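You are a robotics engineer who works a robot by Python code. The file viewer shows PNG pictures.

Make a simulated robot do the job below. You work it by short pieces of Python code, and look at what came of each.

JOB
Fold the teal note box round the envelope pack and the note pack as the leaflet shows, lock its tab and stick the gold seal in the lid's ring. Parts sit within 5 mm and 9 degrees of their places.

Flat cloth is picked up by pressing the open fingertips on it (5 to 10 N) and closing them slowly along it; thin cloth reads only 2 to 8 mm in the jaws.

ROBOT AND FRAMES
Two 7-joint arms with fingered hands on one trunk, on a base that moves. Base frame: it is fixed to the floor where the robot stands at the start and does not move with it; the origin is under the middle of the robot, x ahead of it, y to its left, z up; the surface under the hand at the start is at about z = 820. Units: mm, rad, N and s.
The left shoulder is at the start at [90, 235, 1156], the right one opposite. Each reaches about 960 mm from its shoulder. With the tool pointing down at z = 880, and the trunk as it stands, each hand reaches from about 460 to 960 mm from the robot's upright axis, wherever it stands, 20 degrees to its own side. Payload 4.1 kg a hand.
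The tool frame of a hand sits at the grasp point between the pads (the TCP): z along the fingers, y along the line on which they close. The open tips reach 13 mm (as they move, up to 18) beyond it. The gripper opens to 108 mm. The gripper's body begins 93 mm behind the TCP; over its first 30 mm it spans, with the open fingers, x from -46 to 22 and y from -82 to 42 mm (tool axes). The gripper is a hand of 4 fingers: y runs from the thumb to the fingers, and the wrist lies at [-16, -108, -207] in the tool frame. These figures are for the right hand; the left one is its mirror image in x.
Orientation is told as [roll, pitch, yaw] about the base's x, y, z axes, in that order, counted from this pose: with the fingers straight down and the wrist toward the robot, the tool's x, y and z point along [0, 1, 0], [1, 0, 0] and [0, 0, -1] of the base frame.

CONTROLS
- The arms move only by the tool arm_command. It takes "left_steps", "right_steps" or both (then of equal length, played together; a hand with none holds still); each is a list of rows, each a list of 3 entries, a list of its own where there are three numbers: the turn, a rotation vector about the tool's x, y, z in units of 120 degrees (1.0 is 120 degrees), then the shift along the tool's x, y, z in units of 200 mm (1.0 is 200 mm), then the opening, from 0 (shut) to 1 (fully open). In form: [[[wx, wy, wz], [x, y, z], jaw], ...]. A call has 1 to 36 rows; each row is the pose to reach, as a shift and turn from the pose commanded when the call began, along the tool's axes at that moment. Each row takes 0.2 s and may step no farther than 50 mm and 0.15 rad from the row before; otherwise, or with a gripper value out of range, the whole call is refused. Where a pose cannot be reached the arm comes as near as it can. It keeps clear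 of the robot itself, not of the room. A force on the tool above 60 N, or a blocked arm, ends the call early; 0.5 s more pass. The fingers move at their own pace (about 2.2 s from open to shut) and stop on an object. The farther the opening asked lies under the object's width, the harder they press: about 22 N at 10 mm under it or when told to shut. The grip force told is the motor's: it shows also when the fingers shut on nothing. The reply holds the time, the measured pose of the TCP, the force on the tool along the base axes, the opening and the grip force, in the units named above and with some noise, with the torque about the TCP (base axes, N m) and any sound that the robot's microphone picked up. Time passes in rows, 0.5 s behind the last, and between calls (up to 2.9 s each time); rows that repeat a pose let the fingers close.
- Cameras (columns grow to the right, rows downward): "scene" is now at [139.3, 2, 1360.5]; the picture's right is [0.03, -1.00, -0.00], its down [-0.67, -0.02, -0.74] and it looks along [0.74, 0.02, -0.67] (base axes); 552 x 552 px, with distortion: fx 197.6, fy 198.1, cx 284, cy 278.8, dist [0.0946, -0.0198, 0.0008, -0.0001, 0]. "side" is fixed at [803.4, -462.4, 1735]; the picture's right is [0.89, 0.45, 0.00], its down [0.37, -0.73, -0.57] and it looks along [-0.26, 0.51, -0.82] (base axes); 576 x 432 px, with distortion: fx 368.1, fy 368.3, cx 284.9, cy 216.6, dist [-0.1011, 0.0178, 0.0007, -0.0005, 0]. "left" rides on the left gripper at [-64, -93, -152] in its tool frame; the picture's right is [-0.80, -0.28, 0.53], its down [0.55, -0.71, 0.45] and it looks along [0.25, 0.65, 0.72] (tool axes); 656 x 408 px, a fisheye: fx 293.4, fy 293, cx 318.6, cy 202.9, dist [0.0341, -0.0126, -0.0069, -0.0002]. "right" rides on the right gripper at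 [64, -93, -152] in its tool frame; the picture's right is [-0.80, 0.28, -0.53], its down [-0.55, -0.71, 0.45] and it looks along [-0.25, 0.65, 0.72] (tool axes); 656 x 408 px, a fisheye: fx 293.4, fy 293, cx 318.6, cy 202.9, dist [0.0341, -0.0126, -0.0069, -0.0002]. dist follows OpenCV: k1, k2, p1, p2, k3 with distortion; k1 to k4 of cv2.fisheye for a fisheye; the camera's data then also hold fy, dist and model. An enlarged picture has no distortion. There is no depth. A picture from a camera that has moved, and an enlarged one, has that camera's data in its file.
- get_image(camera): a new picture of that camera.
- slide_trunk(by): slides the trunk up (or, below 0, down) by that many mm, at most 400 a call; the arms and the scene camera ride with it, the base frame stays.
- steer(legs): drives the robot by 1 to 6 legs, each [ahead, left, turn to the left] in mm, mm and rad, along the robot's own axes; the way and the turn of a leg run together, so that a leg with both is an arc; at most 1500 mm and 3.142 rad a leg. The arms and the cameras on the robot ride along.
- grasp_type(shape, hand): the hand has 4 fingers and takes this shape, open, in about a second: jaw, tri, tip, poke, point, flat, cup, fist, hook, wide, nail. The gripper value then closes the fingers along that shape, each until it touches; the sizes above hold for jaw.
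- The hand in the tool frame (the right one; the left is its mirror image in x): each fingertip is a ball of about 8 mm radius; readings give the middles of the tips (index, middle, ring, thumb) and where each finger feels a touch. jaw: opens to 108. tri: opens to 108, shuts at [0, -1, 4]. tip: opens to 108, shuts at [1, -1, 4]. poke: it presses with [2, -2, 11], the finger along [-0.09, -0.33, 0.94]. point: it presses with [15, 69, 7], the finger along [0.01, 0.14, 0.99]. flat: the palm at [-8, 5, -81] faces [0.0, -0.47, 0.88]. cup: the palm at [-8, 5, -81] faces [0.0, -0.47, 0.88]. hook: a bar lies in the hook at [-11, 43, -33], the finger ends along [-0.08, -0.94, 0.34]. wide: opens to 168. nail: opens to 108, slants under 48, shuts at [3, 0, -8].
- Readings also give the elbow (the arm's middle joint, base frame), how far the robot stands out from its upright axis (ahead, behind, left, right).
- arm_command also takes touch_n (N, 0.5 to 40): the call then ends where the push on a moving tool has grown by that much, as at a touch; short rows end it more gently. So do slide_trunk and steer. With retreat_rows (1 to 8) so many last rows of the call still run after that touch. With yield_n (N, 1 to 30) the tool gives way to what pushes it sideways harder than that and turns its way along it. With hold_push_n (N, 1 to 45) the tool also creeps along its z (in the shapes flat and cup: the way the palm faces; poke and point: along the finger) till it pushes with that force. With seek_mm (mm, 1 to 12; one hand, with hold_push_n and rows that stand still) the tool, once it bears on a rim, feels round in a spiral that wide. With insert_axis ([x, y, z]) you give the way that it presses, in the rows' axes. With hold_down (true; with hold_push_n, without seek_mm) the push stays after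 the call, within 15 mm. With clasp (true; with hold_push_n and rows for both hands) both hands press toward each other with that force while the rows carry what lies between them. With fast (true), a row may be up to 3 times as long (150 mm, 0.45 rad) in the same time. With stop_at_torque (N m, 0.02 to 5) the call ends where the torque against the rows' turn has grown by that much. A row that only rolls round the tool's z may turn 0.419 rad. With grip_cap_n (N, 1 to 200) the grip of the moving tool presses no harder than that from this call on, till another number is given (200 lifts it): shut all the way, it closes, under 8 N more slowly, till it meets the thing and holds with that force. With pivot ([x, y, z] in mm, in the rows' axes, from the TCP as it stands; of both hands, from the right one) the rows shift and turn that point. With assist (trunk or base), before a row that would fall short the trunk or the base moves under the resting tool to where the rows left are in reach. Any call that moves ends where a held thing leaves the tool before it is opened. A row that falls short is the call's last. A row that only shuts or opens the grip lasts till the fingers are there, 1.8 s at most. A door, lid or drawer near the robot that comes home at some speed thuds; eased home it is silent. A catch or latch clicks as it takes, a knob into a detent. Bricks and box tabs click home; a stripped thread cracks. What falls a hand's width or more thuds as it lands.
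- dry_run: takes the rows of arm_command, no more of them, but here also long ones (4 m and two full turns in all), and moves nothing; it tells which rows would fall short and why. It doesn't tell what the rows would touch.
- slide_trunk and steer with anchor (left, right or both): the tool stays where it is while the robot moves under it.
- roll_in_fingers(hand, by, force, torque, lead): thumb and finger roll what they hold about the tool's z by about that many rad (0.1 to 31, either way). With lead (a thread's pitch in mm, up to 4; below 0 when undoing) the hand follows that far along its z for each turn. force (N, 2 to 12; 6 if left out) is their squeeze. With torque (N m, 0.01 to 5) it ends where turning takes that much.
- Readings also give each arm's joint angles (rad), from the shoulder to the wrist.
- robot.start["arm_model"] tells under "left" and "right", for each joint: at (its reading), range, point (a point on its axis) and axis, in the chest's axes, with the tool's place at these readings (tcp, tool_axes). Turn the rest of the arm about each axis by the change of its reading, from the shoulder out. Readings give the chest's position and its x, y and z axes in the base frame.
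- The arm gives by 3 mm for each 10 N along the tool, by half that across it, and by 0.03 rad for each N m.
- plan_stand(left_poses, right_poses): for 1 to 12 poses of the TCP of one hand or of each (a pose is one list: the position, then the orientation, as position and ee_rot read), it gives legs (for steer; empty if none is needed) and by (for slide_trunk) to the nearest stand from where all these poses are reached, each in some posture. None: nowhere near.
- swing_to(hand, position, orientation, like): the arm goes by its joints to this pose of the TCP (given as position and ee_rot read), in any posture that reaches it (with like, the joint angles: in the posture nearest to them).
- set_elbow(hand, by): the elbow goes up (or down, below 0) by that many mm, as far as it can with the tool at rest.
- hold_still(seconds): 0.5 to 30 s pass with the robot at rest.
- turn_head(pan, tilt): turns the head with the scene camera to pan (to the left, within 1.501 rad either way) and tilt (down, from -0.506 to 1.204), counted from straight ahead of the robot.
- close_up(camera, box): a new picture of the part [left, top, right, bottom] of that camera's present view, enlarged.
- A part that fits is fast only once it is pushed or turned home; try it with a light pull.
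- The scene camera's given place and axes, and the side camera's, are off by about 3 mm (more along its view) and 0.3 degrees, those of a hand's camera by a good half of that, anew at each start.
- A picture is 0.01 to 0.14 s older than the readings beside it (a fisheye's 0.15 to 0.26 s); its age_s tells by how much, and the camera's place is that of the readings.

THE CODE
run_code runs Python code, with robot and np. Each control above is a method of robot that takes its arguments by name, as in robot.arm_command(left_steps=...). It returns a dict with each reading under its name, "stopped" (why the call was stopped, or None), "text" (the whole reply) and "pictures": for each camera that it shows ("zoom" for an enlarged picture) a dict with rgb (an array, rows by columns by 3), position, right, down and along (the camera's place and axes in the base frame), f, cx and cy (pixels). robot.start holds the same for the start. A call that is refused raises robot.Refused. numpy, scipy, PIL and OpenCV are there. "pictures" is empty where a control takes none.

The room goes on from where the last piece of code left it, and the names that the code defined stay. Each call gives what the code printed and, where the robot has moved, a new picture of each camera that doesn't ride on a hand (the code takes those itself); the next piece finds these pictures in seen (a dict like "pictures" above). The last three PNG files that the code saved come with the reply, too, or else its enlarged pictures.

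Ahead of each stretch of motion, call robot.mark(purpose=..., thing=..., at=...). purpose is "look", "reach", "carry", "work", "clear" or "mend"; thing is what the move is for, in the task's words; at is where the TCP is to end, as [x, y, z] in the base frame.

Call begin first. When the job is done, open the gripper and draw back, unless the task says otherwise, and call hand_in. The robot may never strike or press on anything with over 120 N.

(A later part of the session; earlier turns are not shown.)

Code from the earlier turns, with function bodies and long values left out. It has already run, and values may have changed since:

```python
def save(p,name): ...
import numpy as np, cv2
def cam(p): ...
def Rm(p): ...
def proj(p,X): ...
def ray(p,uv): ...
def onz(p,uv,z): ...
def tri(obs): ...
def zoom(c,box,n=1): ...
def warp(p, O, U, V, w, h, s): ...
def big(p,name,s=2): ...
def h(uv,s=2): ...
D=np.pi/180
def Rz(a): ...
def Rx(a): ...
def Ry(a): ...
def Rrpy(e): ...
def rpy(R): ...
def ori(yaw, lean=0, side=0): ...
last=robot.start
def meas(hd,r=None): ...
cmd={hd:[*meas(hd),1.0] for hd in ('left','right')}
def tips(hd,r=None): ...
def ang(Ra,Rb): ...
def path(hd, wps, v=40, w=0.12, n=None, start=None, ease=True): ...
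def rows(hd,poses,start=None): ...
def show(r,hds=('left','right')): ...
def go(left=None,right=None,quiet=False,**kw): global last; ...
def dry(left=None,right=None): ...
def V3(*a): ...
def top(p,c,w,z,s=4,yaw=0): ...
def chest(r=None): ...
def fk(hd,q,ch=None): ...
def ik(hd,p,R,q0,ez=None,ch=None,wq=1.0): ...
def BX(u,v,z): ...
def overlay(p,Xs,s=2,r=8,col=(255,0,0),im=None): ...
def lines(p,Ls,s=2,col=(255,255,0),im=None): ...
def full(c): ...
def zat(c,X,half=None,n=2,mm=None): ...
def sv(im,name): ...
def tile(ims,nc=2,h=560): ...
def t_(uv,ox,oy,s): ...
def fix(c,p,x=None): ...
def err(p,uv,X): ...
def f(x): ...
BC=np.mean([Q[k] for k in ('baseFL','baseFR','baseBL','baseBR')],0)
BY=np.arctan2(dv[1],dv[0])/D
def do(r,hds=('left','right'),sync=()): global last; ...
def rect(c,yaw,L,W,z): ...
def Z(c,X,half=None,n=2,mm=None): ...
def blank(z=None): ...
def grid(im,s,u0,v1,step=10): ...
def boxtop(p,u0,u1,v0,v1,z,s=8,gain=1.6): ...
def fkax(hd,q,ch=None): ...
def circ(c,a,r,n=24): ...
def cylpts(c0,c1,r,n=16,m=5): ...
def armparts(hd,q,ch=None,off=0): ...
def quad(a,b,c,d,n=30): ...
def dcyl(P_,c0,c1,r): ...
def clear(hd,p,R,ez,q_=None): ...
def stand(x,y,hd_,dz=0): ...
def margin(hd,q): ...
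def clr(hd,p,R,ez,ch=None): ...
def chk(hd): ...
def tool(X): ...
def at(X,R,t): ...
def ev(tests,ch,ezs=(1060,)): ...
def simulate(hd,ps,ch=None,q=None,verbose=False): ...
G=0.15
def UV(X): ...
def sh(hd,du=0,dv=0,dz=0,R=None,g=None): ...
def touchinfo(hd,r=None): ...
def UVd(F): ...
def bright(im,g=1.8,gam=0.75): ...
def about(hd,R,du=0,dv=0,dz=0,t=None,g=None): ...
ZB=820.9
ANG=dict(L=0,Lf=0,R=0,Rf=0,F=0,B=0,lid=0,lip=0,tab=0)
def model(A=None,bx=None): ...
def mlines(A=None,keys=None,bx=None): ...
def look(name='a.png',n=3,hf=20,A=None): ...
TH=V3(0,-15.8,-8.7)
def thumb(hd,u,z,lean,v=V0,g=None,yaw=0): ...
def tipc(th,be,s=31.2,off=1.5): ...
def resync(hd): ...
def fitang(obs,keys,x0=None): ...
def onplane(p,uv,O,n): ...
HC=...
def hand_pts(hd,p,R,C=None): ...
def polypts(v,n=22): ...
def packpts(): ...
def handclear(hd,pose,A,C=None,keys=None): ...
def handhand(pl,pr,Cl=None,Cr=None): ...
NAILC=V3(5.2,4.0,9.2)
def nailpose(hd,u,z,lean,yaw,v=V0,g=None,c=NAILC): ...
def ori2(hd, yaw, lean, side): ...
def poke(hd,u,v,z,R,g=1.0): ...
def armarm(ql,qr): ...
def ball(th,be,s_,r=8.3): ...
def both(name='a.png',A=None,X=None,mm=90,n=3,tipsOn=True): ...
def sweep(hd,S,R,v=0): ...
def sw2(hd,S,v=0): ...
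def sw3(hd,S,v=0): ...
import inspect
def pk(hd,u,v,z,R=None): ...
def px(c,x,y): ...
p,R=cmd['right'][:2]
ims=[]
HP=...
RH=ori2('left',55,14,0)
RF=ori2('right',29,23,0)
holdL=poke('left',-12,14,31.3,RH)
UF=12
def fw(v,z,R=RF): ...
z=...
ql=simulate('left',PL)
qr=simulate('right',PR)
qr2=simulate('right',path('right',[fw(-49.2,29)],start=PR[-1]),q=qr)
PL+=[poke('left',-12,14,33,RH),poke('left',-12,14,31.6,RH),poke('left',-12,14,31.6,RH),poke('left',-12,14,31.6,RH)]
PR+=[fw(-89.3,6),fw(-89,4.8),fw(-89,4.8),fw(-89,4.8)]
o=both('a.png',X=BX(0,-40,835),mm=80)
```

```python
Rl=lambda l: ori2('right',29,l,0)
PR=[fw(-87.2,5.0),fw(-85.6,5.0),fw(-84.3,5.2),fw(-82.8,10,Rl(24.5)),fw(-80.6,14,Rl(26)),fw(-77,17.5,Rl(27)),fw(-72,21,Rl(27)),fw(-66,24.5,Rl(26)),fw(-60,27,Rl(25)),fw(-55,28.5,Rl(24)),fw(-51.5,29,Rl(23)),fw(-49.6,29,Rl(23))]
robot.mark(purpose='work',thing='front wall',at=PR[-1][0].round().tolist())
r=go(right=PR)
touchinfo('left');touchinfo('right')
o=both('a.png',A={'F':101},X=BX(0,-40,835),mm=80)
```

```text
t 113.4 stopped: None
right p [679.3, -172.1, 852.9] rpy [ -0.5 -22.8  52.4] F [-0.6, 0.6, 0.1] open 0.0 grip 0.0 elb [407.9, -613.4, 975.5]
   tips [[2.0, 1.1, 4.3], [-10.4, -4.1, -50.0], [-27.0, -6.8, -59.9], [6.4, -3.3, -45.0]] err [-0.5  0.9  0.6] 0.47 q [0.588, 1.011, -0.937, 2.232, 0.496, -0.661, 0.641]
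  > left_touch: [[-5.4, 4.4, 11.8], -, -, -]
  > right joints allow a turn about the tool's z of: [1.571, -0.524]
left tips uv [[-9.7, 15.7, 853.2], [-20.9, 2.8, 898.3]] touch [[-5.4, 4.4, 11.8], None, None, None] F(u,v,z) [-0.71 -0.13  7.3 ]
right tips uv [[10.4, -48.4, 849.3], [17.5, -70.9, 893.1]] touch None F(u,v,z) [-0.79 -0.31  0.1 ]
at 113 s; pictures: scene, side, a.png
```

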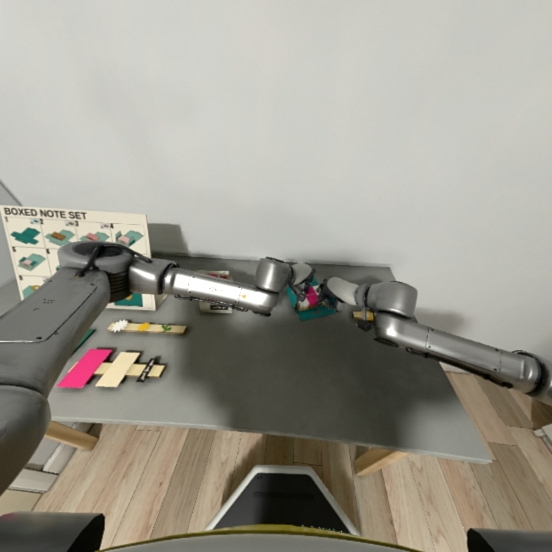

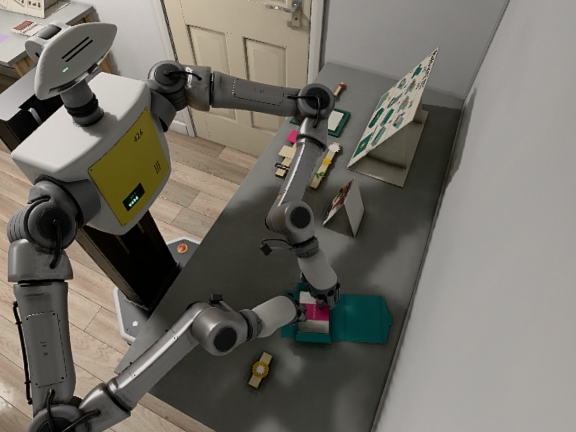

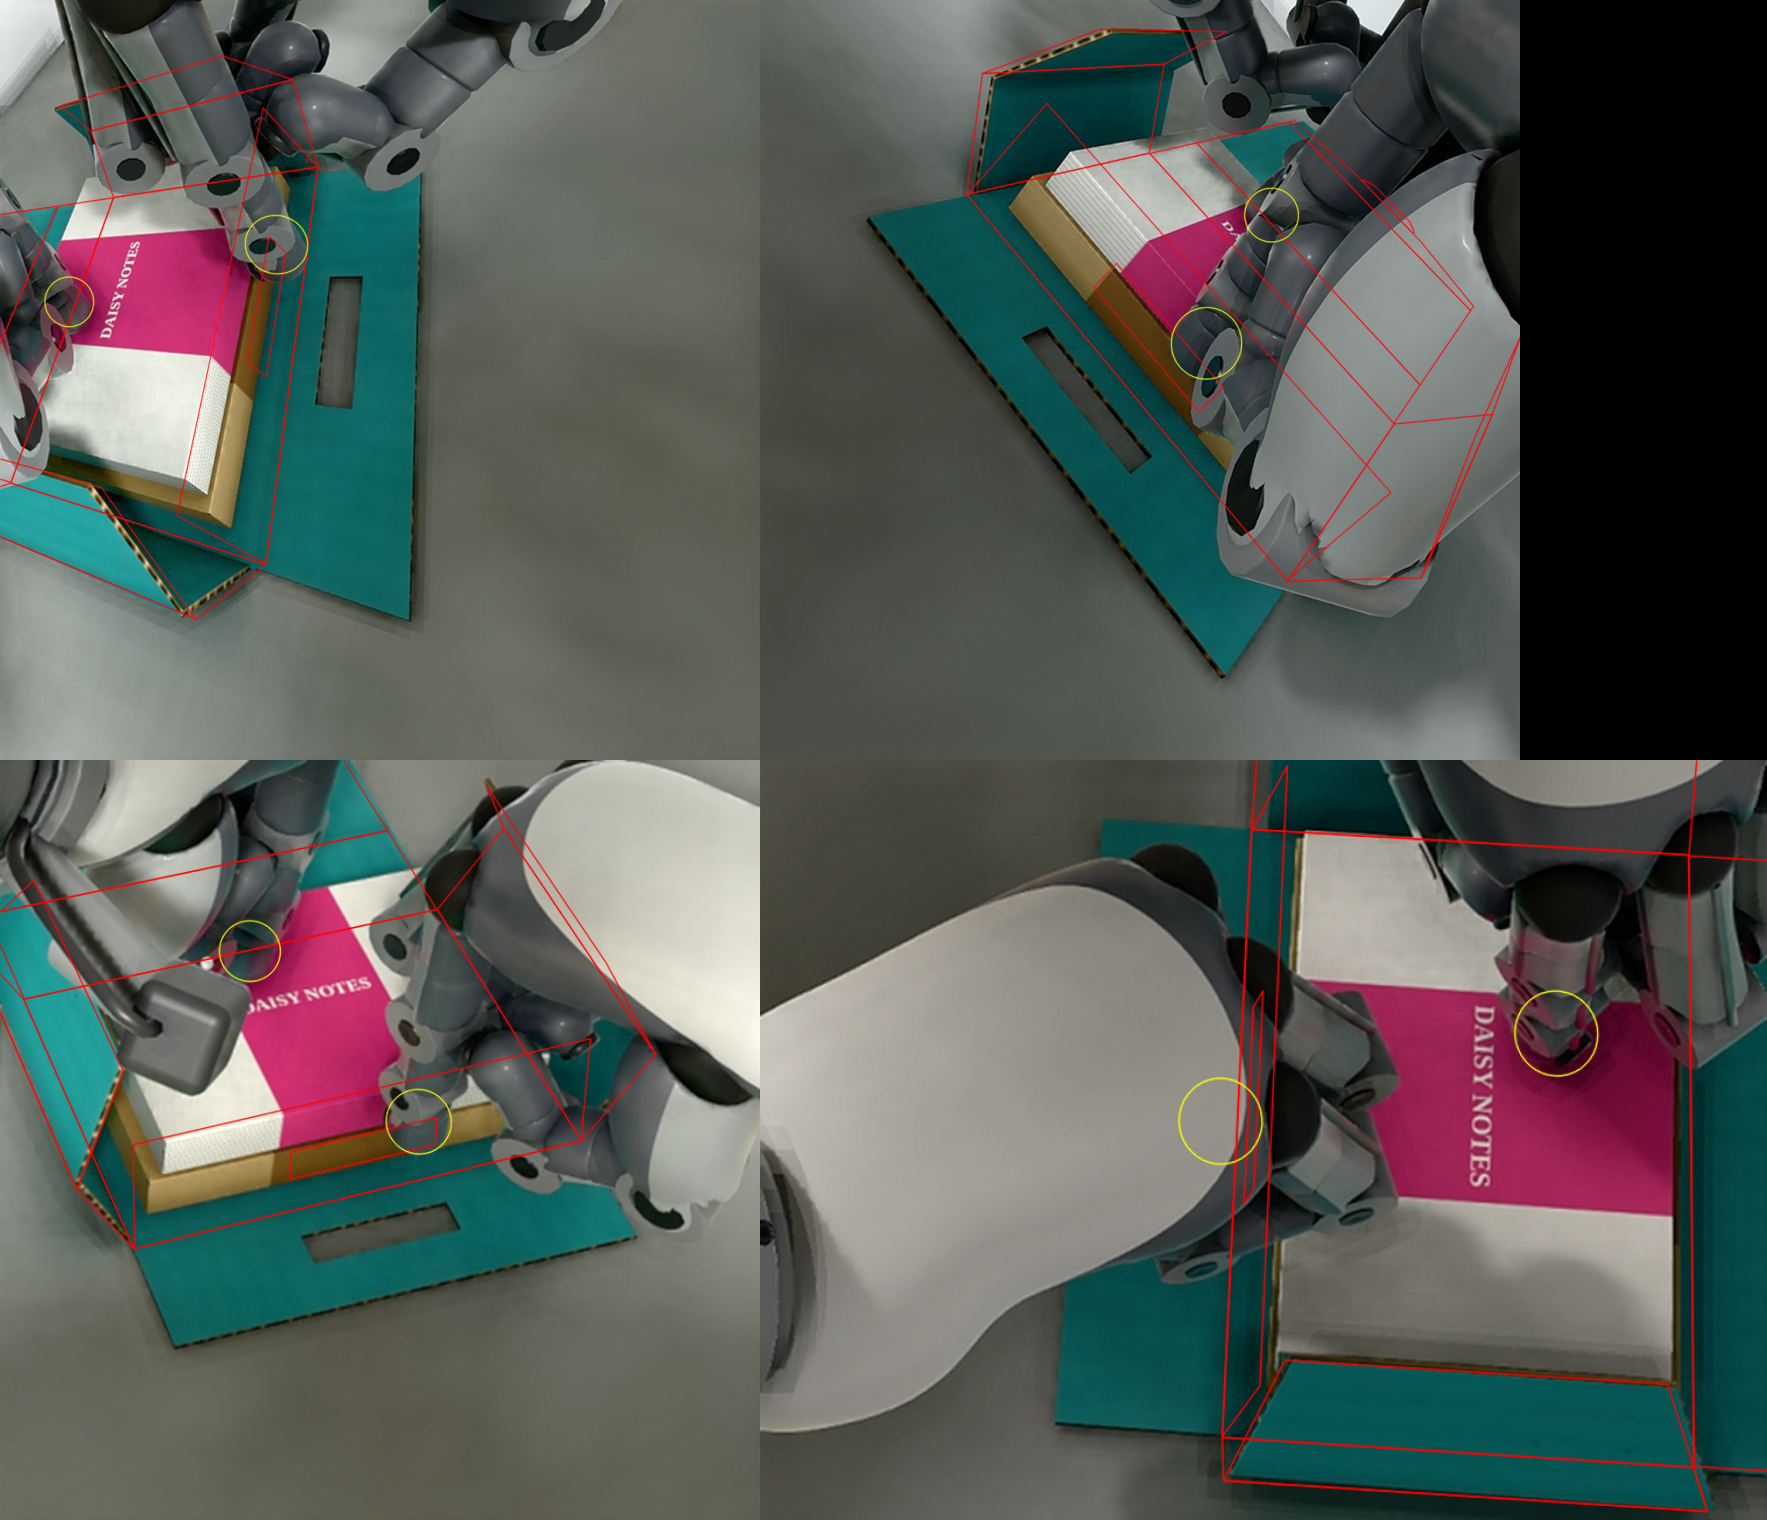

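```python
oo={}; ims=[]
for key,c,X,mm in (('a','right',BX(-55,-66,823),28),('b','left',BX(-55,-66,823),28),('c','scene',BX(-55,-66,823),30),('d','side',BX(-55,-66,823),34),('e','scene',BX(55,-66,823),30),('f','side',BX(55,-66,823),34)):
    z=Z(c,X,n=4,mm=mm); z['rgb']=bright(z['rgb'],1.3,0.85); oo[key]=z; im=lines(z,mlines({'F':0}),1.5,(255,0,0)); im=im[:,(im.shape[1]-im.shape[0])//2:][:,:im.shape[0]]; ims.append(im)
sv(tile(ims,3,620),'a.png'); print({k:v['rgb'].shape for k,v in oo.items()})
```

```text
{'a': (656, 656, 3), 'b': (656, 656, 3), 'c': (552, 552, 3), 'd': (435, 576, 3), 'e': (552, 552, 3), 'f': (435, 576, 3)}
at 113 s; pictures: a.png
```

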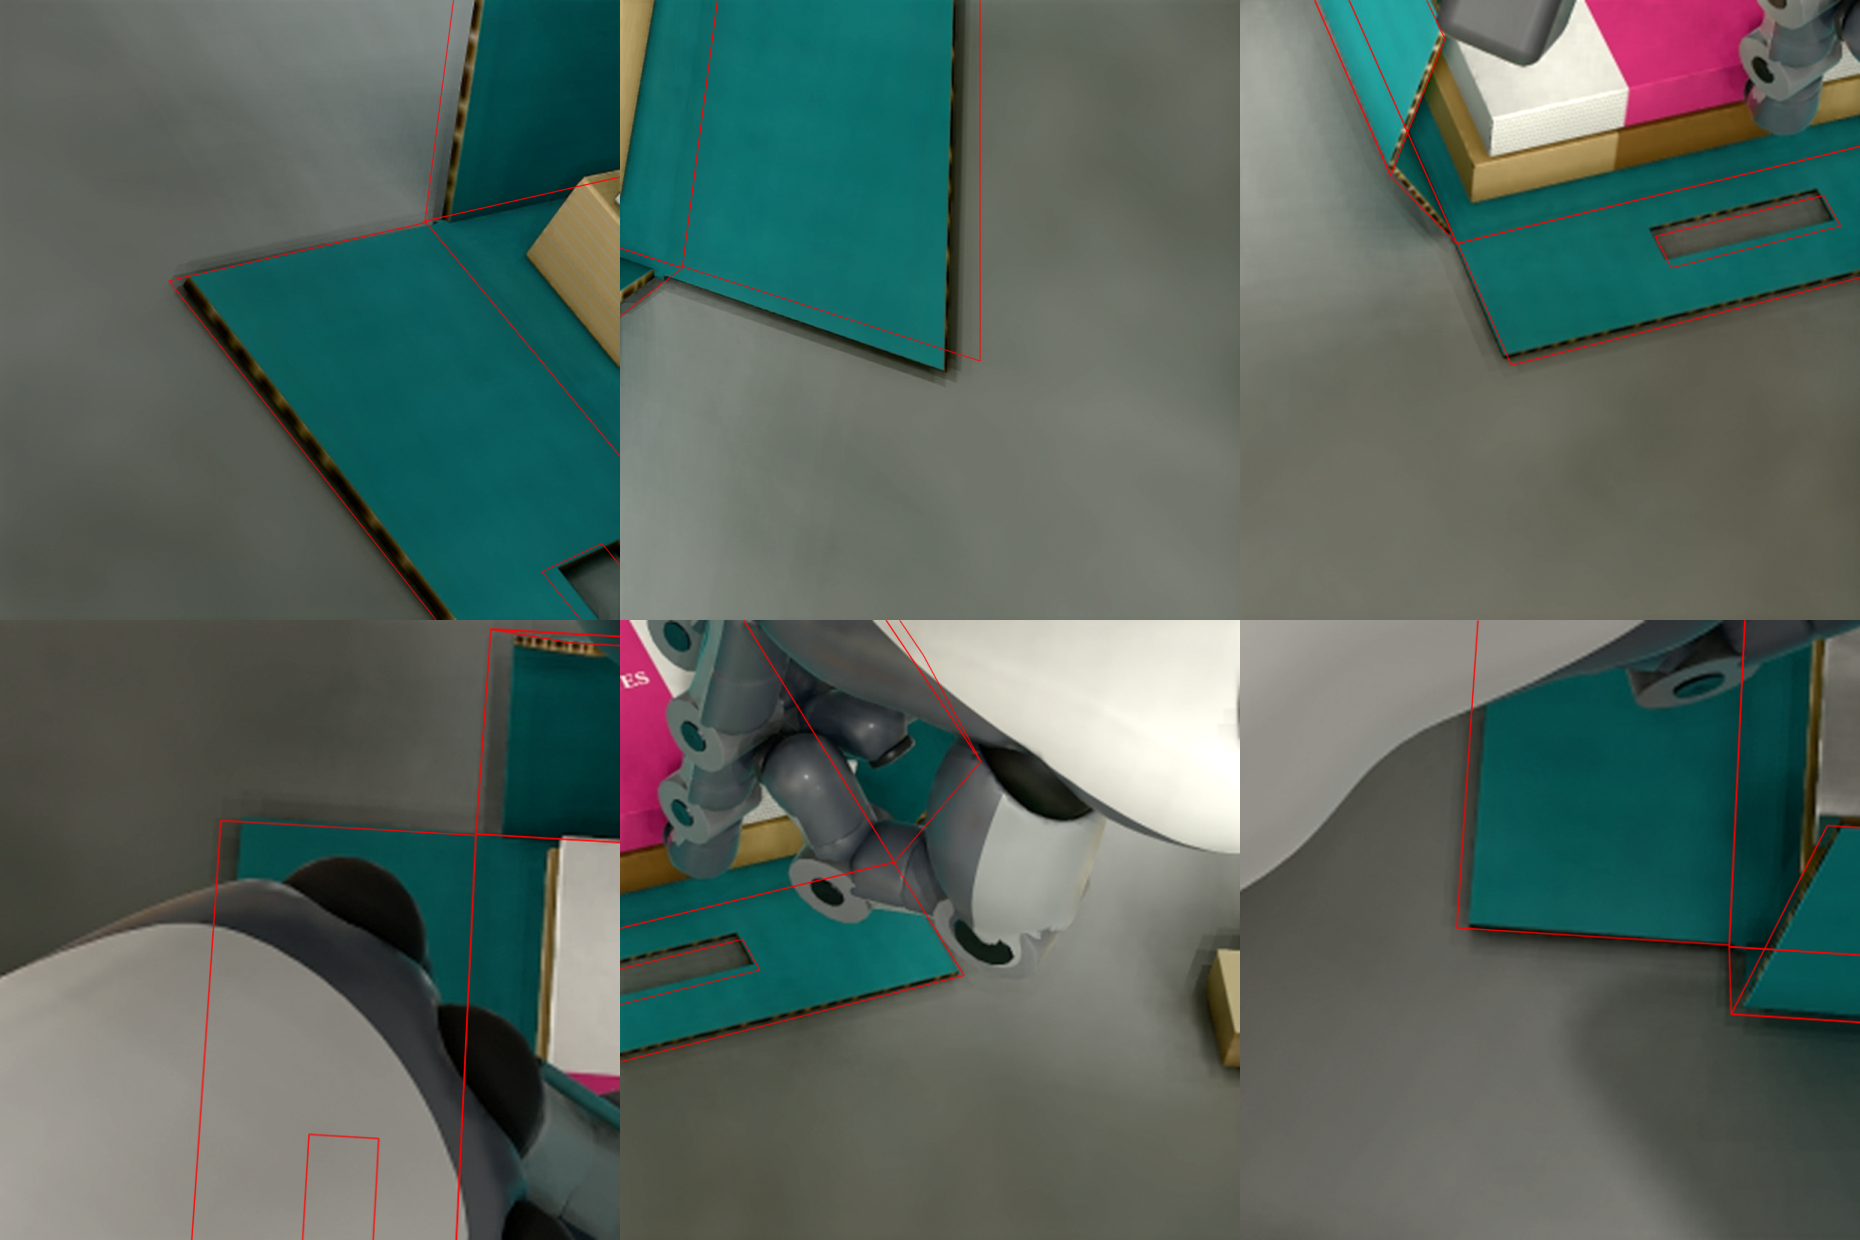

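```python
def pq(k,x,y,H=620,nc=3,oo=oo):
    i=list(oo).index(k); z=oo[k]; h_,w_=z['rgb'].shape[:2]; s=H/h_
    return (z,[(x-(i%nc)*H+.5)/s-.5+(w_-h_)/2,(y-(i//nc)*H+.5)/s-.5])
A_,res=tri([pq('a',187,279),pq('b',945,369),pq('c',1506,355),pq('d',241,822)]); print(UV(A_),res)
A2,res=tri([pq('c',1506,355),pq('d',241,822)]); print(UV(A2),res)
B_,res=tri([pq('e',958,969),pq('f',1469,924)]); print(UV(B_),res)
print(UV(onz(*pq('d',241,822),ZB)),UV(onz(*pq('f',1469,924),ZB)),UV(onz(*pq('c',1506,355),ZB)),UV(onz(*pq('e',958,969),ZB)))
print(NAILC,G)
```

```text
[[-62.6 -75.3 819.8]] [0.2 1.2 0.7 0.5]
[[-62.1 -75.6 820.5]] [0.1 0.1]
[[ 61.5 -76.8 821. ]] [0.1 0.1]
[[-61.8 -75.7 820.9]] [[ 61.6 -76.8 820.9]] [[-62.2 -75.8 820.9]] [[ 61.5 -76.6 820.9]]
[5.2 4.  9.2] 0.15
at 113 s; pictures: none, as the robot has not moved
```

```python
BC=BC+Rz(BY)@V3(2.15,-0.3,0)[:len(BC)] if len(BC)==3 else BC+(Rz(BY)@V3(2.15,-0.3,0))[:2]
BY=BY-0.46*D
UF=22
def tf(v,z,lean=7.5,g=G,yaw=6,c=None):
    R=ori(BY+yaw*D,lean*D); t=TH if c is None else TH+c
    return (at(BX(UF,v,ZB+z),R,t),R,g)
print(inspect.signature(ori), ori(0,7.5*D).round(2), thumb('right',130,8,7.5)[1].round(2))
```

```text
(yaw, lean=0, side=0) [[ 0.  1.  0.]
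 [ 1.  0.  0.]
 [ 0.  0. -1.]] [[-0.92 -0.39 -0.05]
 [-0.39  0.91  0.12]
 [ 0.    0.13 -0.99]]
at 113 s; pictures: none, as the robot has not moved
```

```python
BY=BY+0.46*D-0.46; print(BC,BY)
def tf(v,z,lean=7.5,g=G,yaw=6,c=None):
    R=ori(BY+yaw,lean); t=TH if c is None else TH+c
    return (at(BX(UF,v,ZB+z),R,t),R,g)
HN=dict(HC); HN.update({'tMCP':((-4,-54,-55),15),'t3':((-6,-60,-80),20),'palm':((-14,-20,-105),38),'cam':((64,-93,-152),24)})
for th,v,z,l in ((0,-88,7,7.5),(60,-68,35,12),(101,-50.5,28,24)):
    q=tf(v,z,l); print(th,handclear('right',q,{'F':th},HN),round(handhand(cmd['left'],q,HP,HN),1))
qr=simulate('right',path('right',[tf(-112,52,10),tf(-88,7),tf(-50,28,24)])); print(armarm(np.array(last['left_joint angles']),qr))
ims=[]
for c in ('scene','side'):
    z=Z(c,BX(0,30,825),mm=150,n=3); z['rgb']=bright(z['rgb'],1.3,0.85); ims.append(lines(z,mlines({'F':0}),2,(255,0,0)))
sv(tile(ims,2,860),'a.png')
```

```text
[ 721.83 -139.53  820.86] 22.7824877780254
0 idx 1.3 | pack iDIP -1.5 | low 2.3 30.9
60 rPIP 15.2 | pack idx 5.1 | low 32.8 12.5
101 rDIP 9.3 | pack idx 4.6 | low 20.7 7.5
right 14 rows; min card,leaf,low,wall,margin,-err [290.76 537.37  36.57 240.86   0.11  -0.  ] end [291. 537.  37. 241.] [ 0.52  0.81 -0.92  2.21  0.07 -1.03  1.01] [ 403. -568.  913.]
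(51, 'palm', 'palm')
at 113 s; pictures: a.png
```

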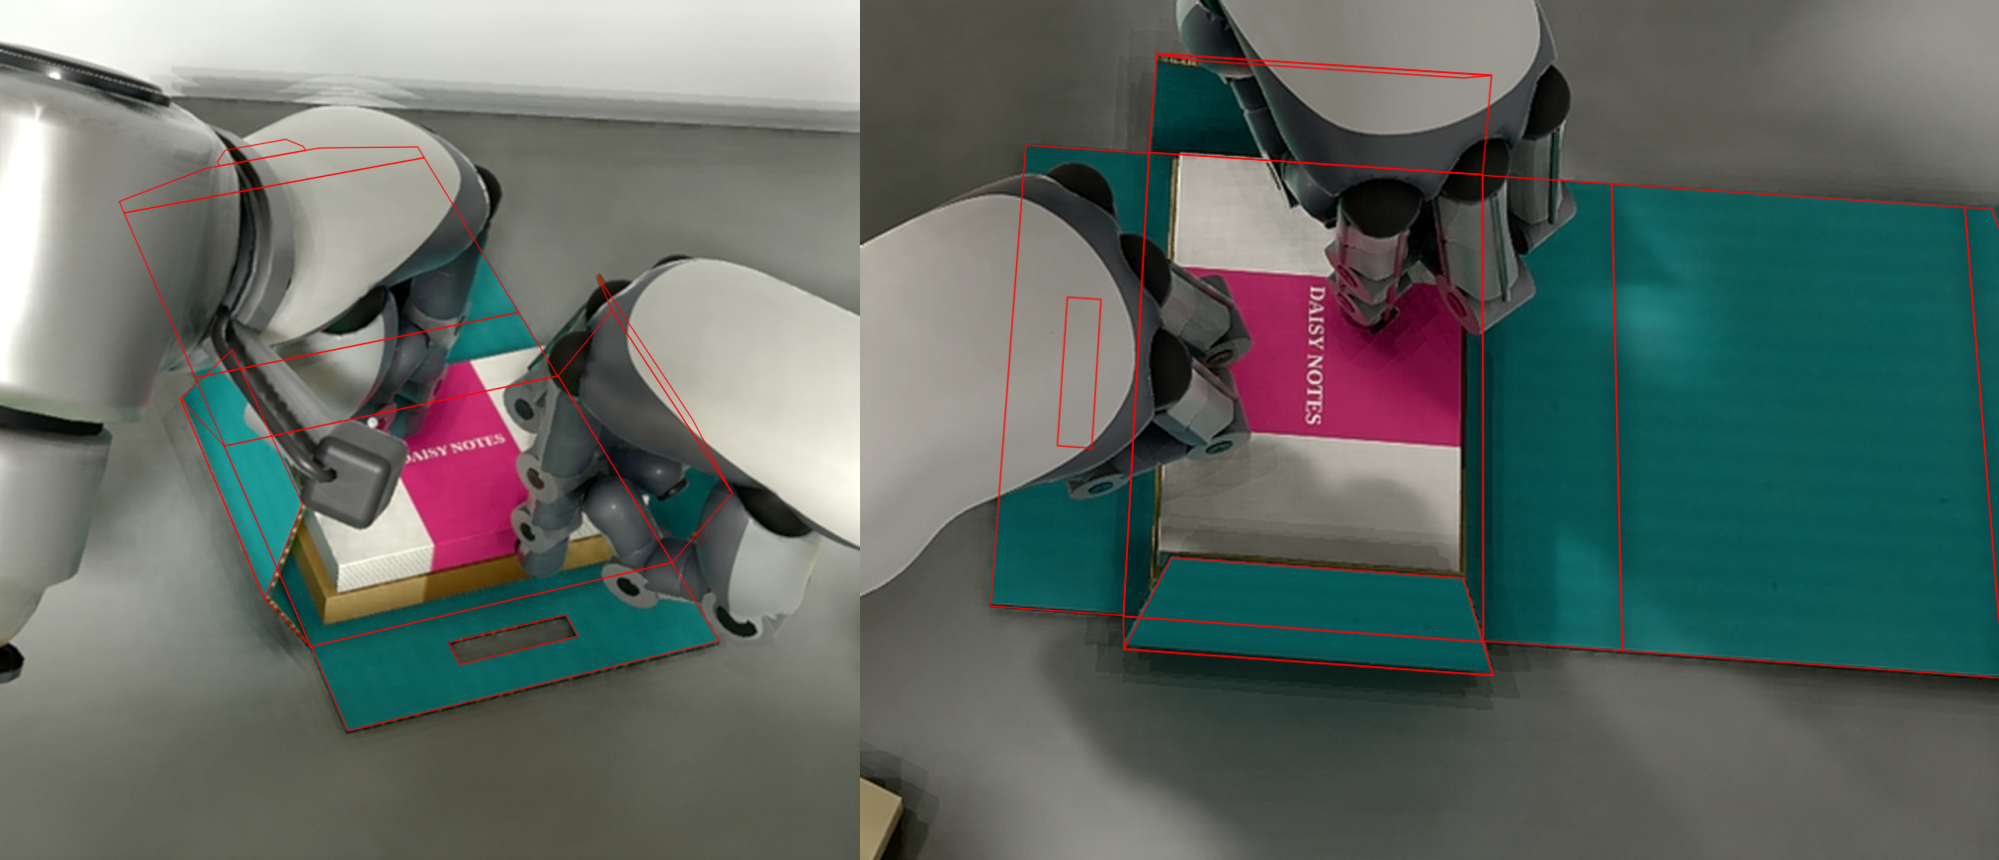

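```python
for UF,yaw in ((28,35),(35,35),(35,42),(42,42)):
    print('UF',UF,'yaw',yaw)
    for th,v,z,l in ((0,-83.5,7,7.5),(25,-80.5,20,9),(60,-68,35,16),(101,-50.5,29,28)):
        q=tf(v,z,l,yaw=yaw); print('  ',th,handclear('right',q,{'F':th},{k:x for k,x in HN.items()}),round(handhand(cmd['left'],q,HP,HN),1))
    qr=simulate('right',path('right',[tf(-112,52,10,yaw=yaw),tf(-88,7,yaw=yaw),tf(-50,28,28,yaw=yaw)])); print(armarm(np.array(last['left_joint angles']),qr))
```

```text
UF 28 yaw 35
   0 idx 1.0 | pack mPIP 0.5 | low 2.3 25.9
   25 idx 8.3 | pack iDIP 2.6 | low 16.1 24.2
   60 idx 14.1 | pack idx 8.5 | low 31.1 22.0
   101 idx 6.2 | pack idx 7.6 | low 20.0 15.0
right 15 rows; min card,leaf,low,wall,margin,-err [302.37 548.8   64.31 220.83   0.17  -0.  ] end [315. 562.  81. 221.] [ 0.6   1.02 -0.95  2.13  0.64 -0.44  0.46] [ 407. -618.  980.]
(72, 'palm', 'palm')
UF 35 yaw 35
   0 idx 1.0 | pack mPIP 0.5 | low 2.3 30.5
   25 idx 8.3 | pack iDIP 2.6 | low 16.1 28.9
   60 rDIP 11.2 | pack idx 8.5 | low 31.1 25.0
   101 rDIP 2.7 | pack idx 7.6 | low 20.0 17.9
right 15 rows; min card,leaf,low,wall,margin,-err [308.66 555.19  64.31 218.11   0.18  -0.  ] end [321. 568.  81. 218.] [ 0.6   1.03 -0.95  2.12  0.67 -0.43  0.45] [ 405. -621.  985.]
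(77, 'palm', 'palm')
UF 35 yaw 42
   0 idx 1.2 | pack mPIP 0.8 | low 2.3 30.9
   25 idx 7.4 | pack iDIP 5.5 | low 16.1 29.2
   60 idx 12.2 | pack idx 9.6 | low 31.1 24.7
   101 rDIP 4.3 | pack idx 7.6 | low 20.0 17.9
right 15 rows; min card,leaf,low,wall,margin,-err [309.79 556.33  64.3  213.19   0.19  -0.  ] end [325. 572.  81. 213.] [ 0.73  1.1  -1.07  2.1   0.95 -0.31  0.22] [ 424. -627. 1025.]
(78, 'palm', 'palm')
UF 42 yaw 42
   0 idx 1.1 | pack mPIP 0.8 | low 2.3 35.3
   25 idx 7.2 | pack iDIP 5.5 | low 16.1 33.8
   60 rDIP 8.5 | pack idx 9.6 | low 31.1 27.9
   101 rDIP 1.0 | pack idx 7.7 | low 20.0 22.2
right 15 rows; min card,leaf,low,wall,margin,-err [311.7  557.66  64.3  210.48   0.2   -0.  ] end [331. 578.  81. 210.] [ 0.74  1.12 -1.08  2.09  0.99 -0.29  0.19] [ 423. -630. 1032.]
(84, 'palm', 'palm')
at 113 s; pictures: none, as the robot has not moved
```

```python
UF=32; YF=45
pre=(tf(-104,46,12,yaw=YF)[0]+V3(0,0,6),ori(BY+YF,12),1.0)
print(UV(pre[0])-[0,0,ZB], round(handhand(cmd['left'],pre,HP,{**HP,'io':((9,61,4),12),'io2':((9,66,-35),14)}),1))
robot.mark(purpose='mend',thing='front wall',at=tf(-89,7,9,yaw=YF)[0].round().tolist())
r=go(right=path('right',[pre],v=18),left=path('left',[poke('left',-12.3,11.9,28.6,ori2('left',55.5,14,0))],n=5),quiet=True)
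r=do(robot.grasp_type(shape='nail',hand='right')); cmd['right'][2]=1.0
P=path('right',[tf(-97,34,10,g=0.45,yaw=YF),tf(-91,19,9,g=0.17,yaw=YF),tf(-89.5,10.5,9,yaw=YF)],n=11)
P+=[tf(-89.2,8.2,9,yaw=YF),tf(-89,6.8,9,yaw=YF)]+[tf(-89,6.8,9,yaw=YF)]*2
r=go(right=P)
touchinfo('left');touchinfo('right')
o=both('a.png',X=BX(20,-70,830),mm=55,tipsOn=False)
```

```text
[[ 19.8 -91.8  46.8]] 22.1
t 116.5 stopped: None
left p [728.6, -123.1, 857.9] rpy [  0.3 -14.3 -33.2] F [-0.1, 1.0, 12.7] open 0.0 grip 0.0 elb [504.9, 296.9, 1086.7]
   tips [[-1.8, 0.5, 3.5], [9.7, -4.8, -51.2], [26.5, -8.2, -60.3], [-6.5, -4.2, -43.8]] err [ 0.1 -1.7  5.8] 0.61 q [1.285, 0.672, -1.566, 1.936, 0.354, -0.871, 1.379]
right p [645.5, -191.9, 867.2] rpy [ -0.5 -11.9  67.4] F [0.3, -0.4, 0.3] open 101.9 grip 0.0 elb [437.7, -634.8, 1090.2]
   tips [[0.2, 59.9, 2.5], [-10.4, -4.1, -50.0], [-27.0, -6.8, -59.9], [-6.4, -58.0, 3.4]] err [ 0.6  1.4 -0.5] 0.63 q [0.918, 1.211, -1.182, 2.288, 1.014, -0.592, 0.326]
  > left_touch: [[-4.7, 3.6, 11.6], -, -, -]
t 120.0 stopped: None
right p [659.1, -185.8, 823.0] rpy [-0.1 -8.7 67.8] F [1.0, 0.7, -0.6] open 15.6 grip 0.0 elb [454.9, -617.6, 1064.9]
   tips [[2.1, 14.4, -7.4], [-8.6, -3.7, -51.6], [-26.6, -8.4, -59.8], [0.6, -16.3, -9.8]] err [0.5 2.  1.4] 0.37 q [0.913, 1.126, -1.232, 2.189, 1.002, -0.614, 0.283]
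  > left_mean force: [1.45, -0.46, 13.42]
  > left_touch: [[-4.7, 4.1, 12.1], -, -, -]
  > right_mean force: [-0.28, 0.3, 0.29]
  > right_touch: [-, -, -, [4.5, -20.0, -0.4]]
  > right joints allow a turn about the tool's z of: [1.745, -2.967]
left tips uv [[-9.6, 12.4, 854.6], [-20.4, -0.8, 899.3]] touch [[-4.7, 4.1, 12.1], None, None, None] F(u,v,z) [ 0.99  1.16 13.42]
right tips uv [[7.6, -68.0, 832.5], [30.4, -88.6, 830.2]] touch [None, None, None, [4.5, -20.0, -0.4]] F(u,v,z) [-0.39 -0.14  0.29]
at 120 s; pictures: scene, side, a.png
```

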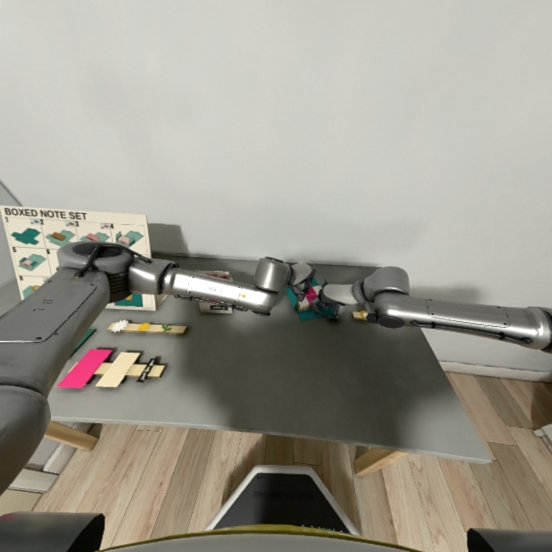

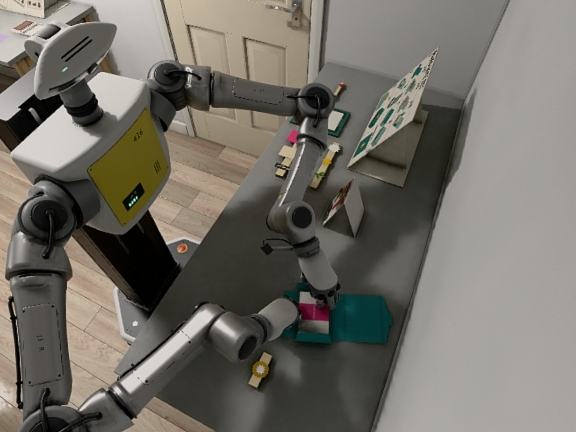

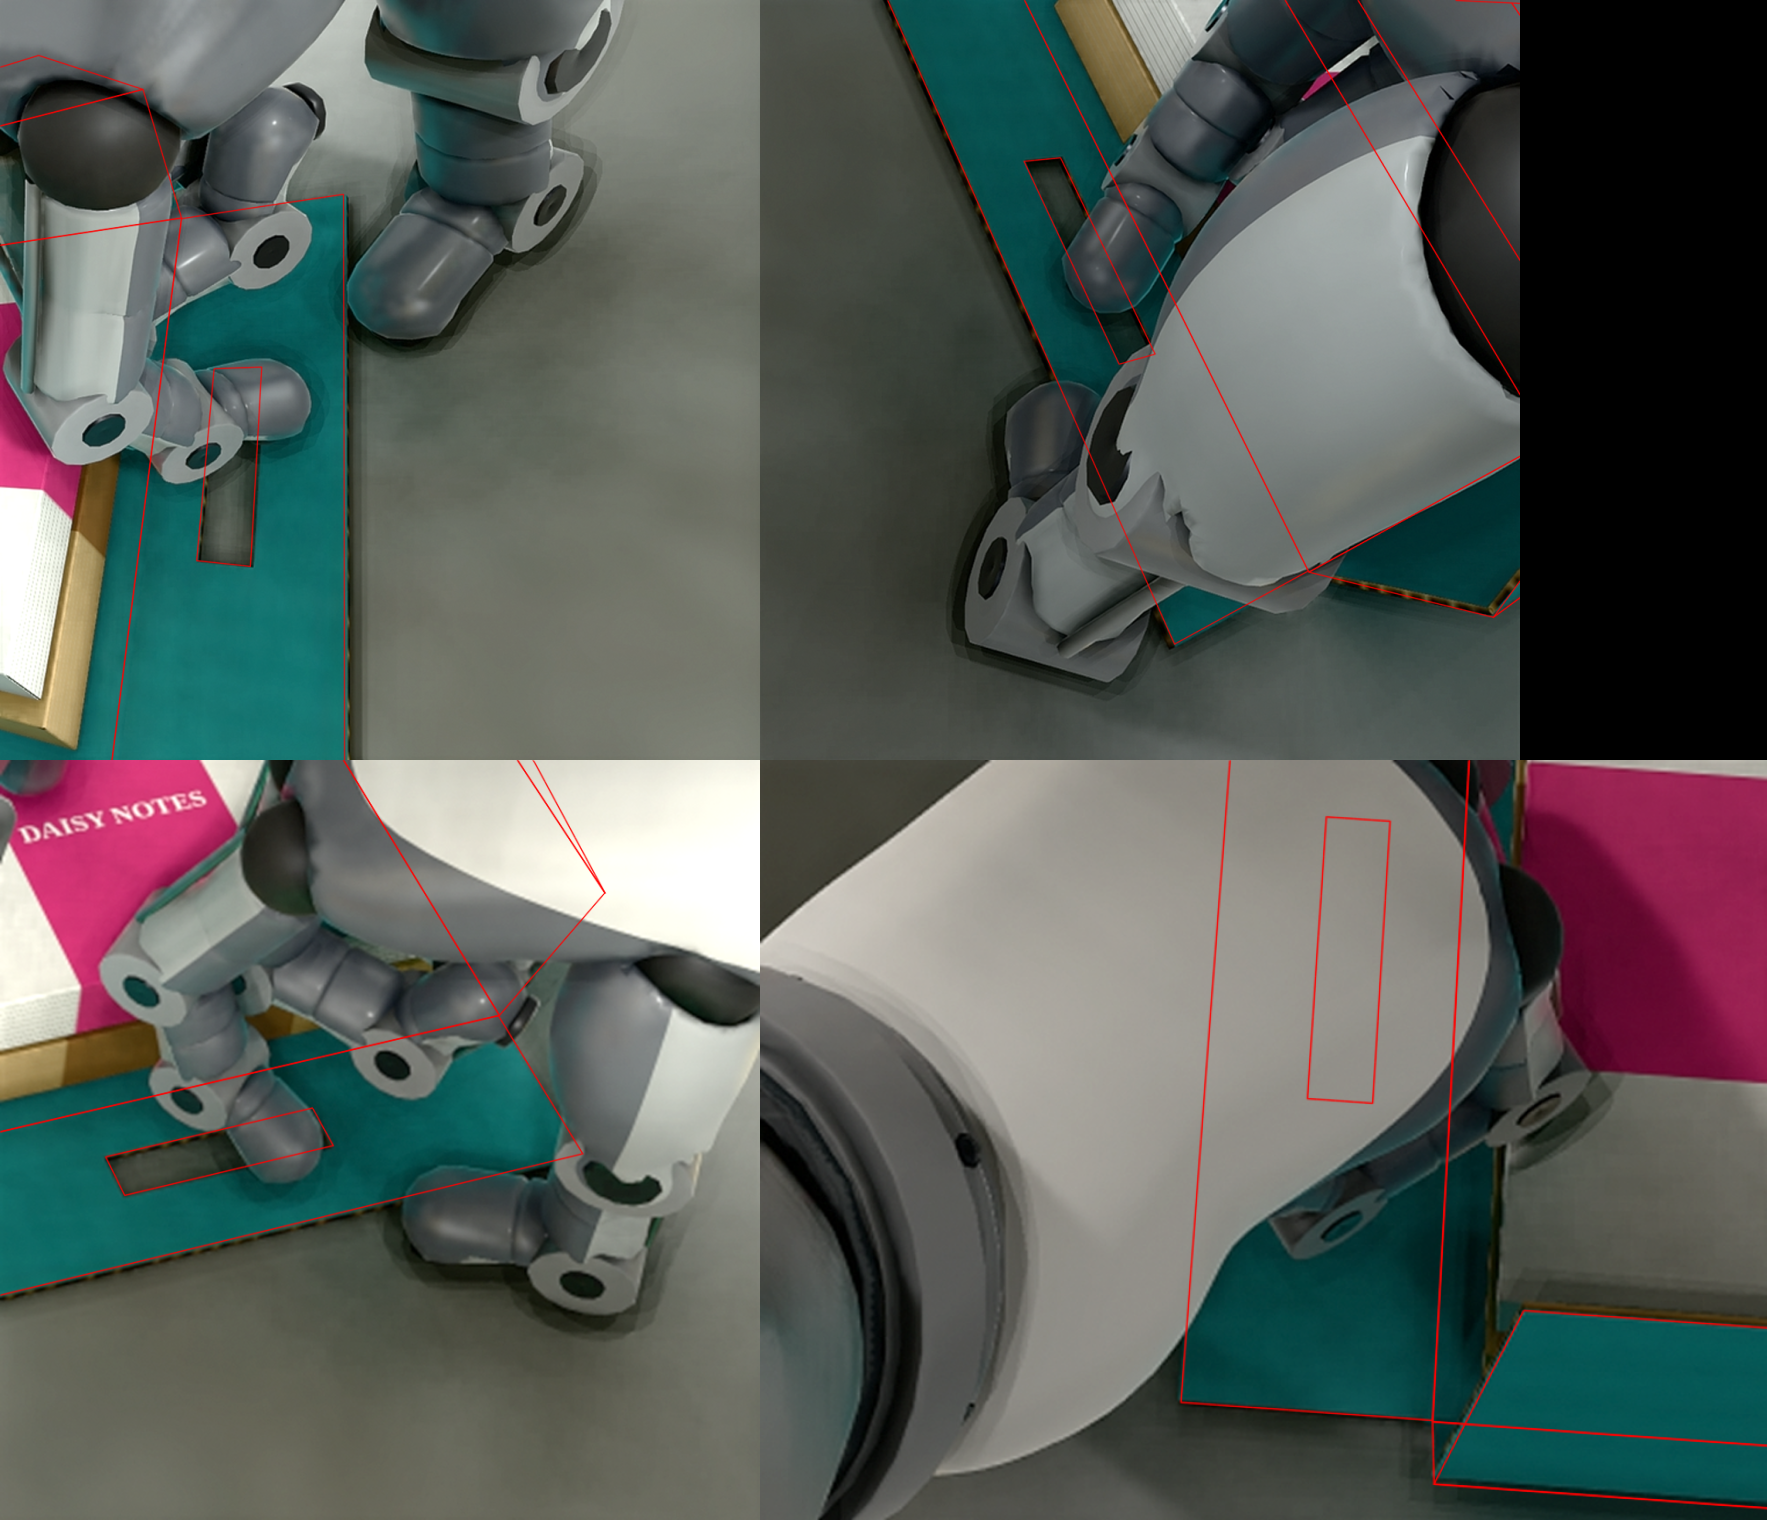

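```python
def tf(v,z,lean=6.5,g=G,yaw=YF,side=2.5):
    R=ori(BY+yaw,lean,side); return (at(BX(UF,v,ZB+z),R,TH),R,g)
P=[tf(-88,6.2,7.5,side=1.5),tf(-86.3,6.0),tf(-84.6,6.1),tf(-83.2,6.2),tf(-82.4,6.6),tf(-82.0,11,7),tf(-81.0,16,8),tf(-79.6,20,9)]
robot.mark(purpose='work',thing='front wall',at=P[-1][0].round().tolist())
r=go(right=P)
touchinfo('left');touchinfo('right')
o=both('a.png',A={'F':25},X=BX(20,-70,830),mm=55,tipsOn=False)
```

```text
t 122.1 stopped: None
right p [666.7, -183.5, 835.4] rpy [ 2.1 -8.7 67.8] F [-0.4, 0.3, 0.1] open 15.5 grip 0.0 elb [460.1, -611.9, 1083.0]
   tips [[2.1, 14.4, -7.4], [-8.6, -3.7, -51.6], [-26.6, -8.4, -59.8], [0.6, -16.3, -9.8]] err [-0.2  0.5  0.6] 0.48 q [0.969, 1.131, -1.236, 2.164, 1.134, -0.606, 0.229]
  > left_touch: [[-6.0, -3.5, 8.6], -, -, -]
  > right joints allow a turn about the tool's z of: [2.443, -3.316]
left tips uv [[-14.2, 8.2, 853.3], [-20.3, 1.3, 897.6]] touch [[-6.0, -3.5, 8.6], None, None, None] F(u,v,z) [ 1.79  2.72 10.4 ]
right tips uv [[8.6, -59.9, 845.0], [31.5, -80.5, 842.6]] touch None F(u,v,z) [-0.43 -0.25  0.1 ]
at 122 s; pictures: scene, side, a.png
```

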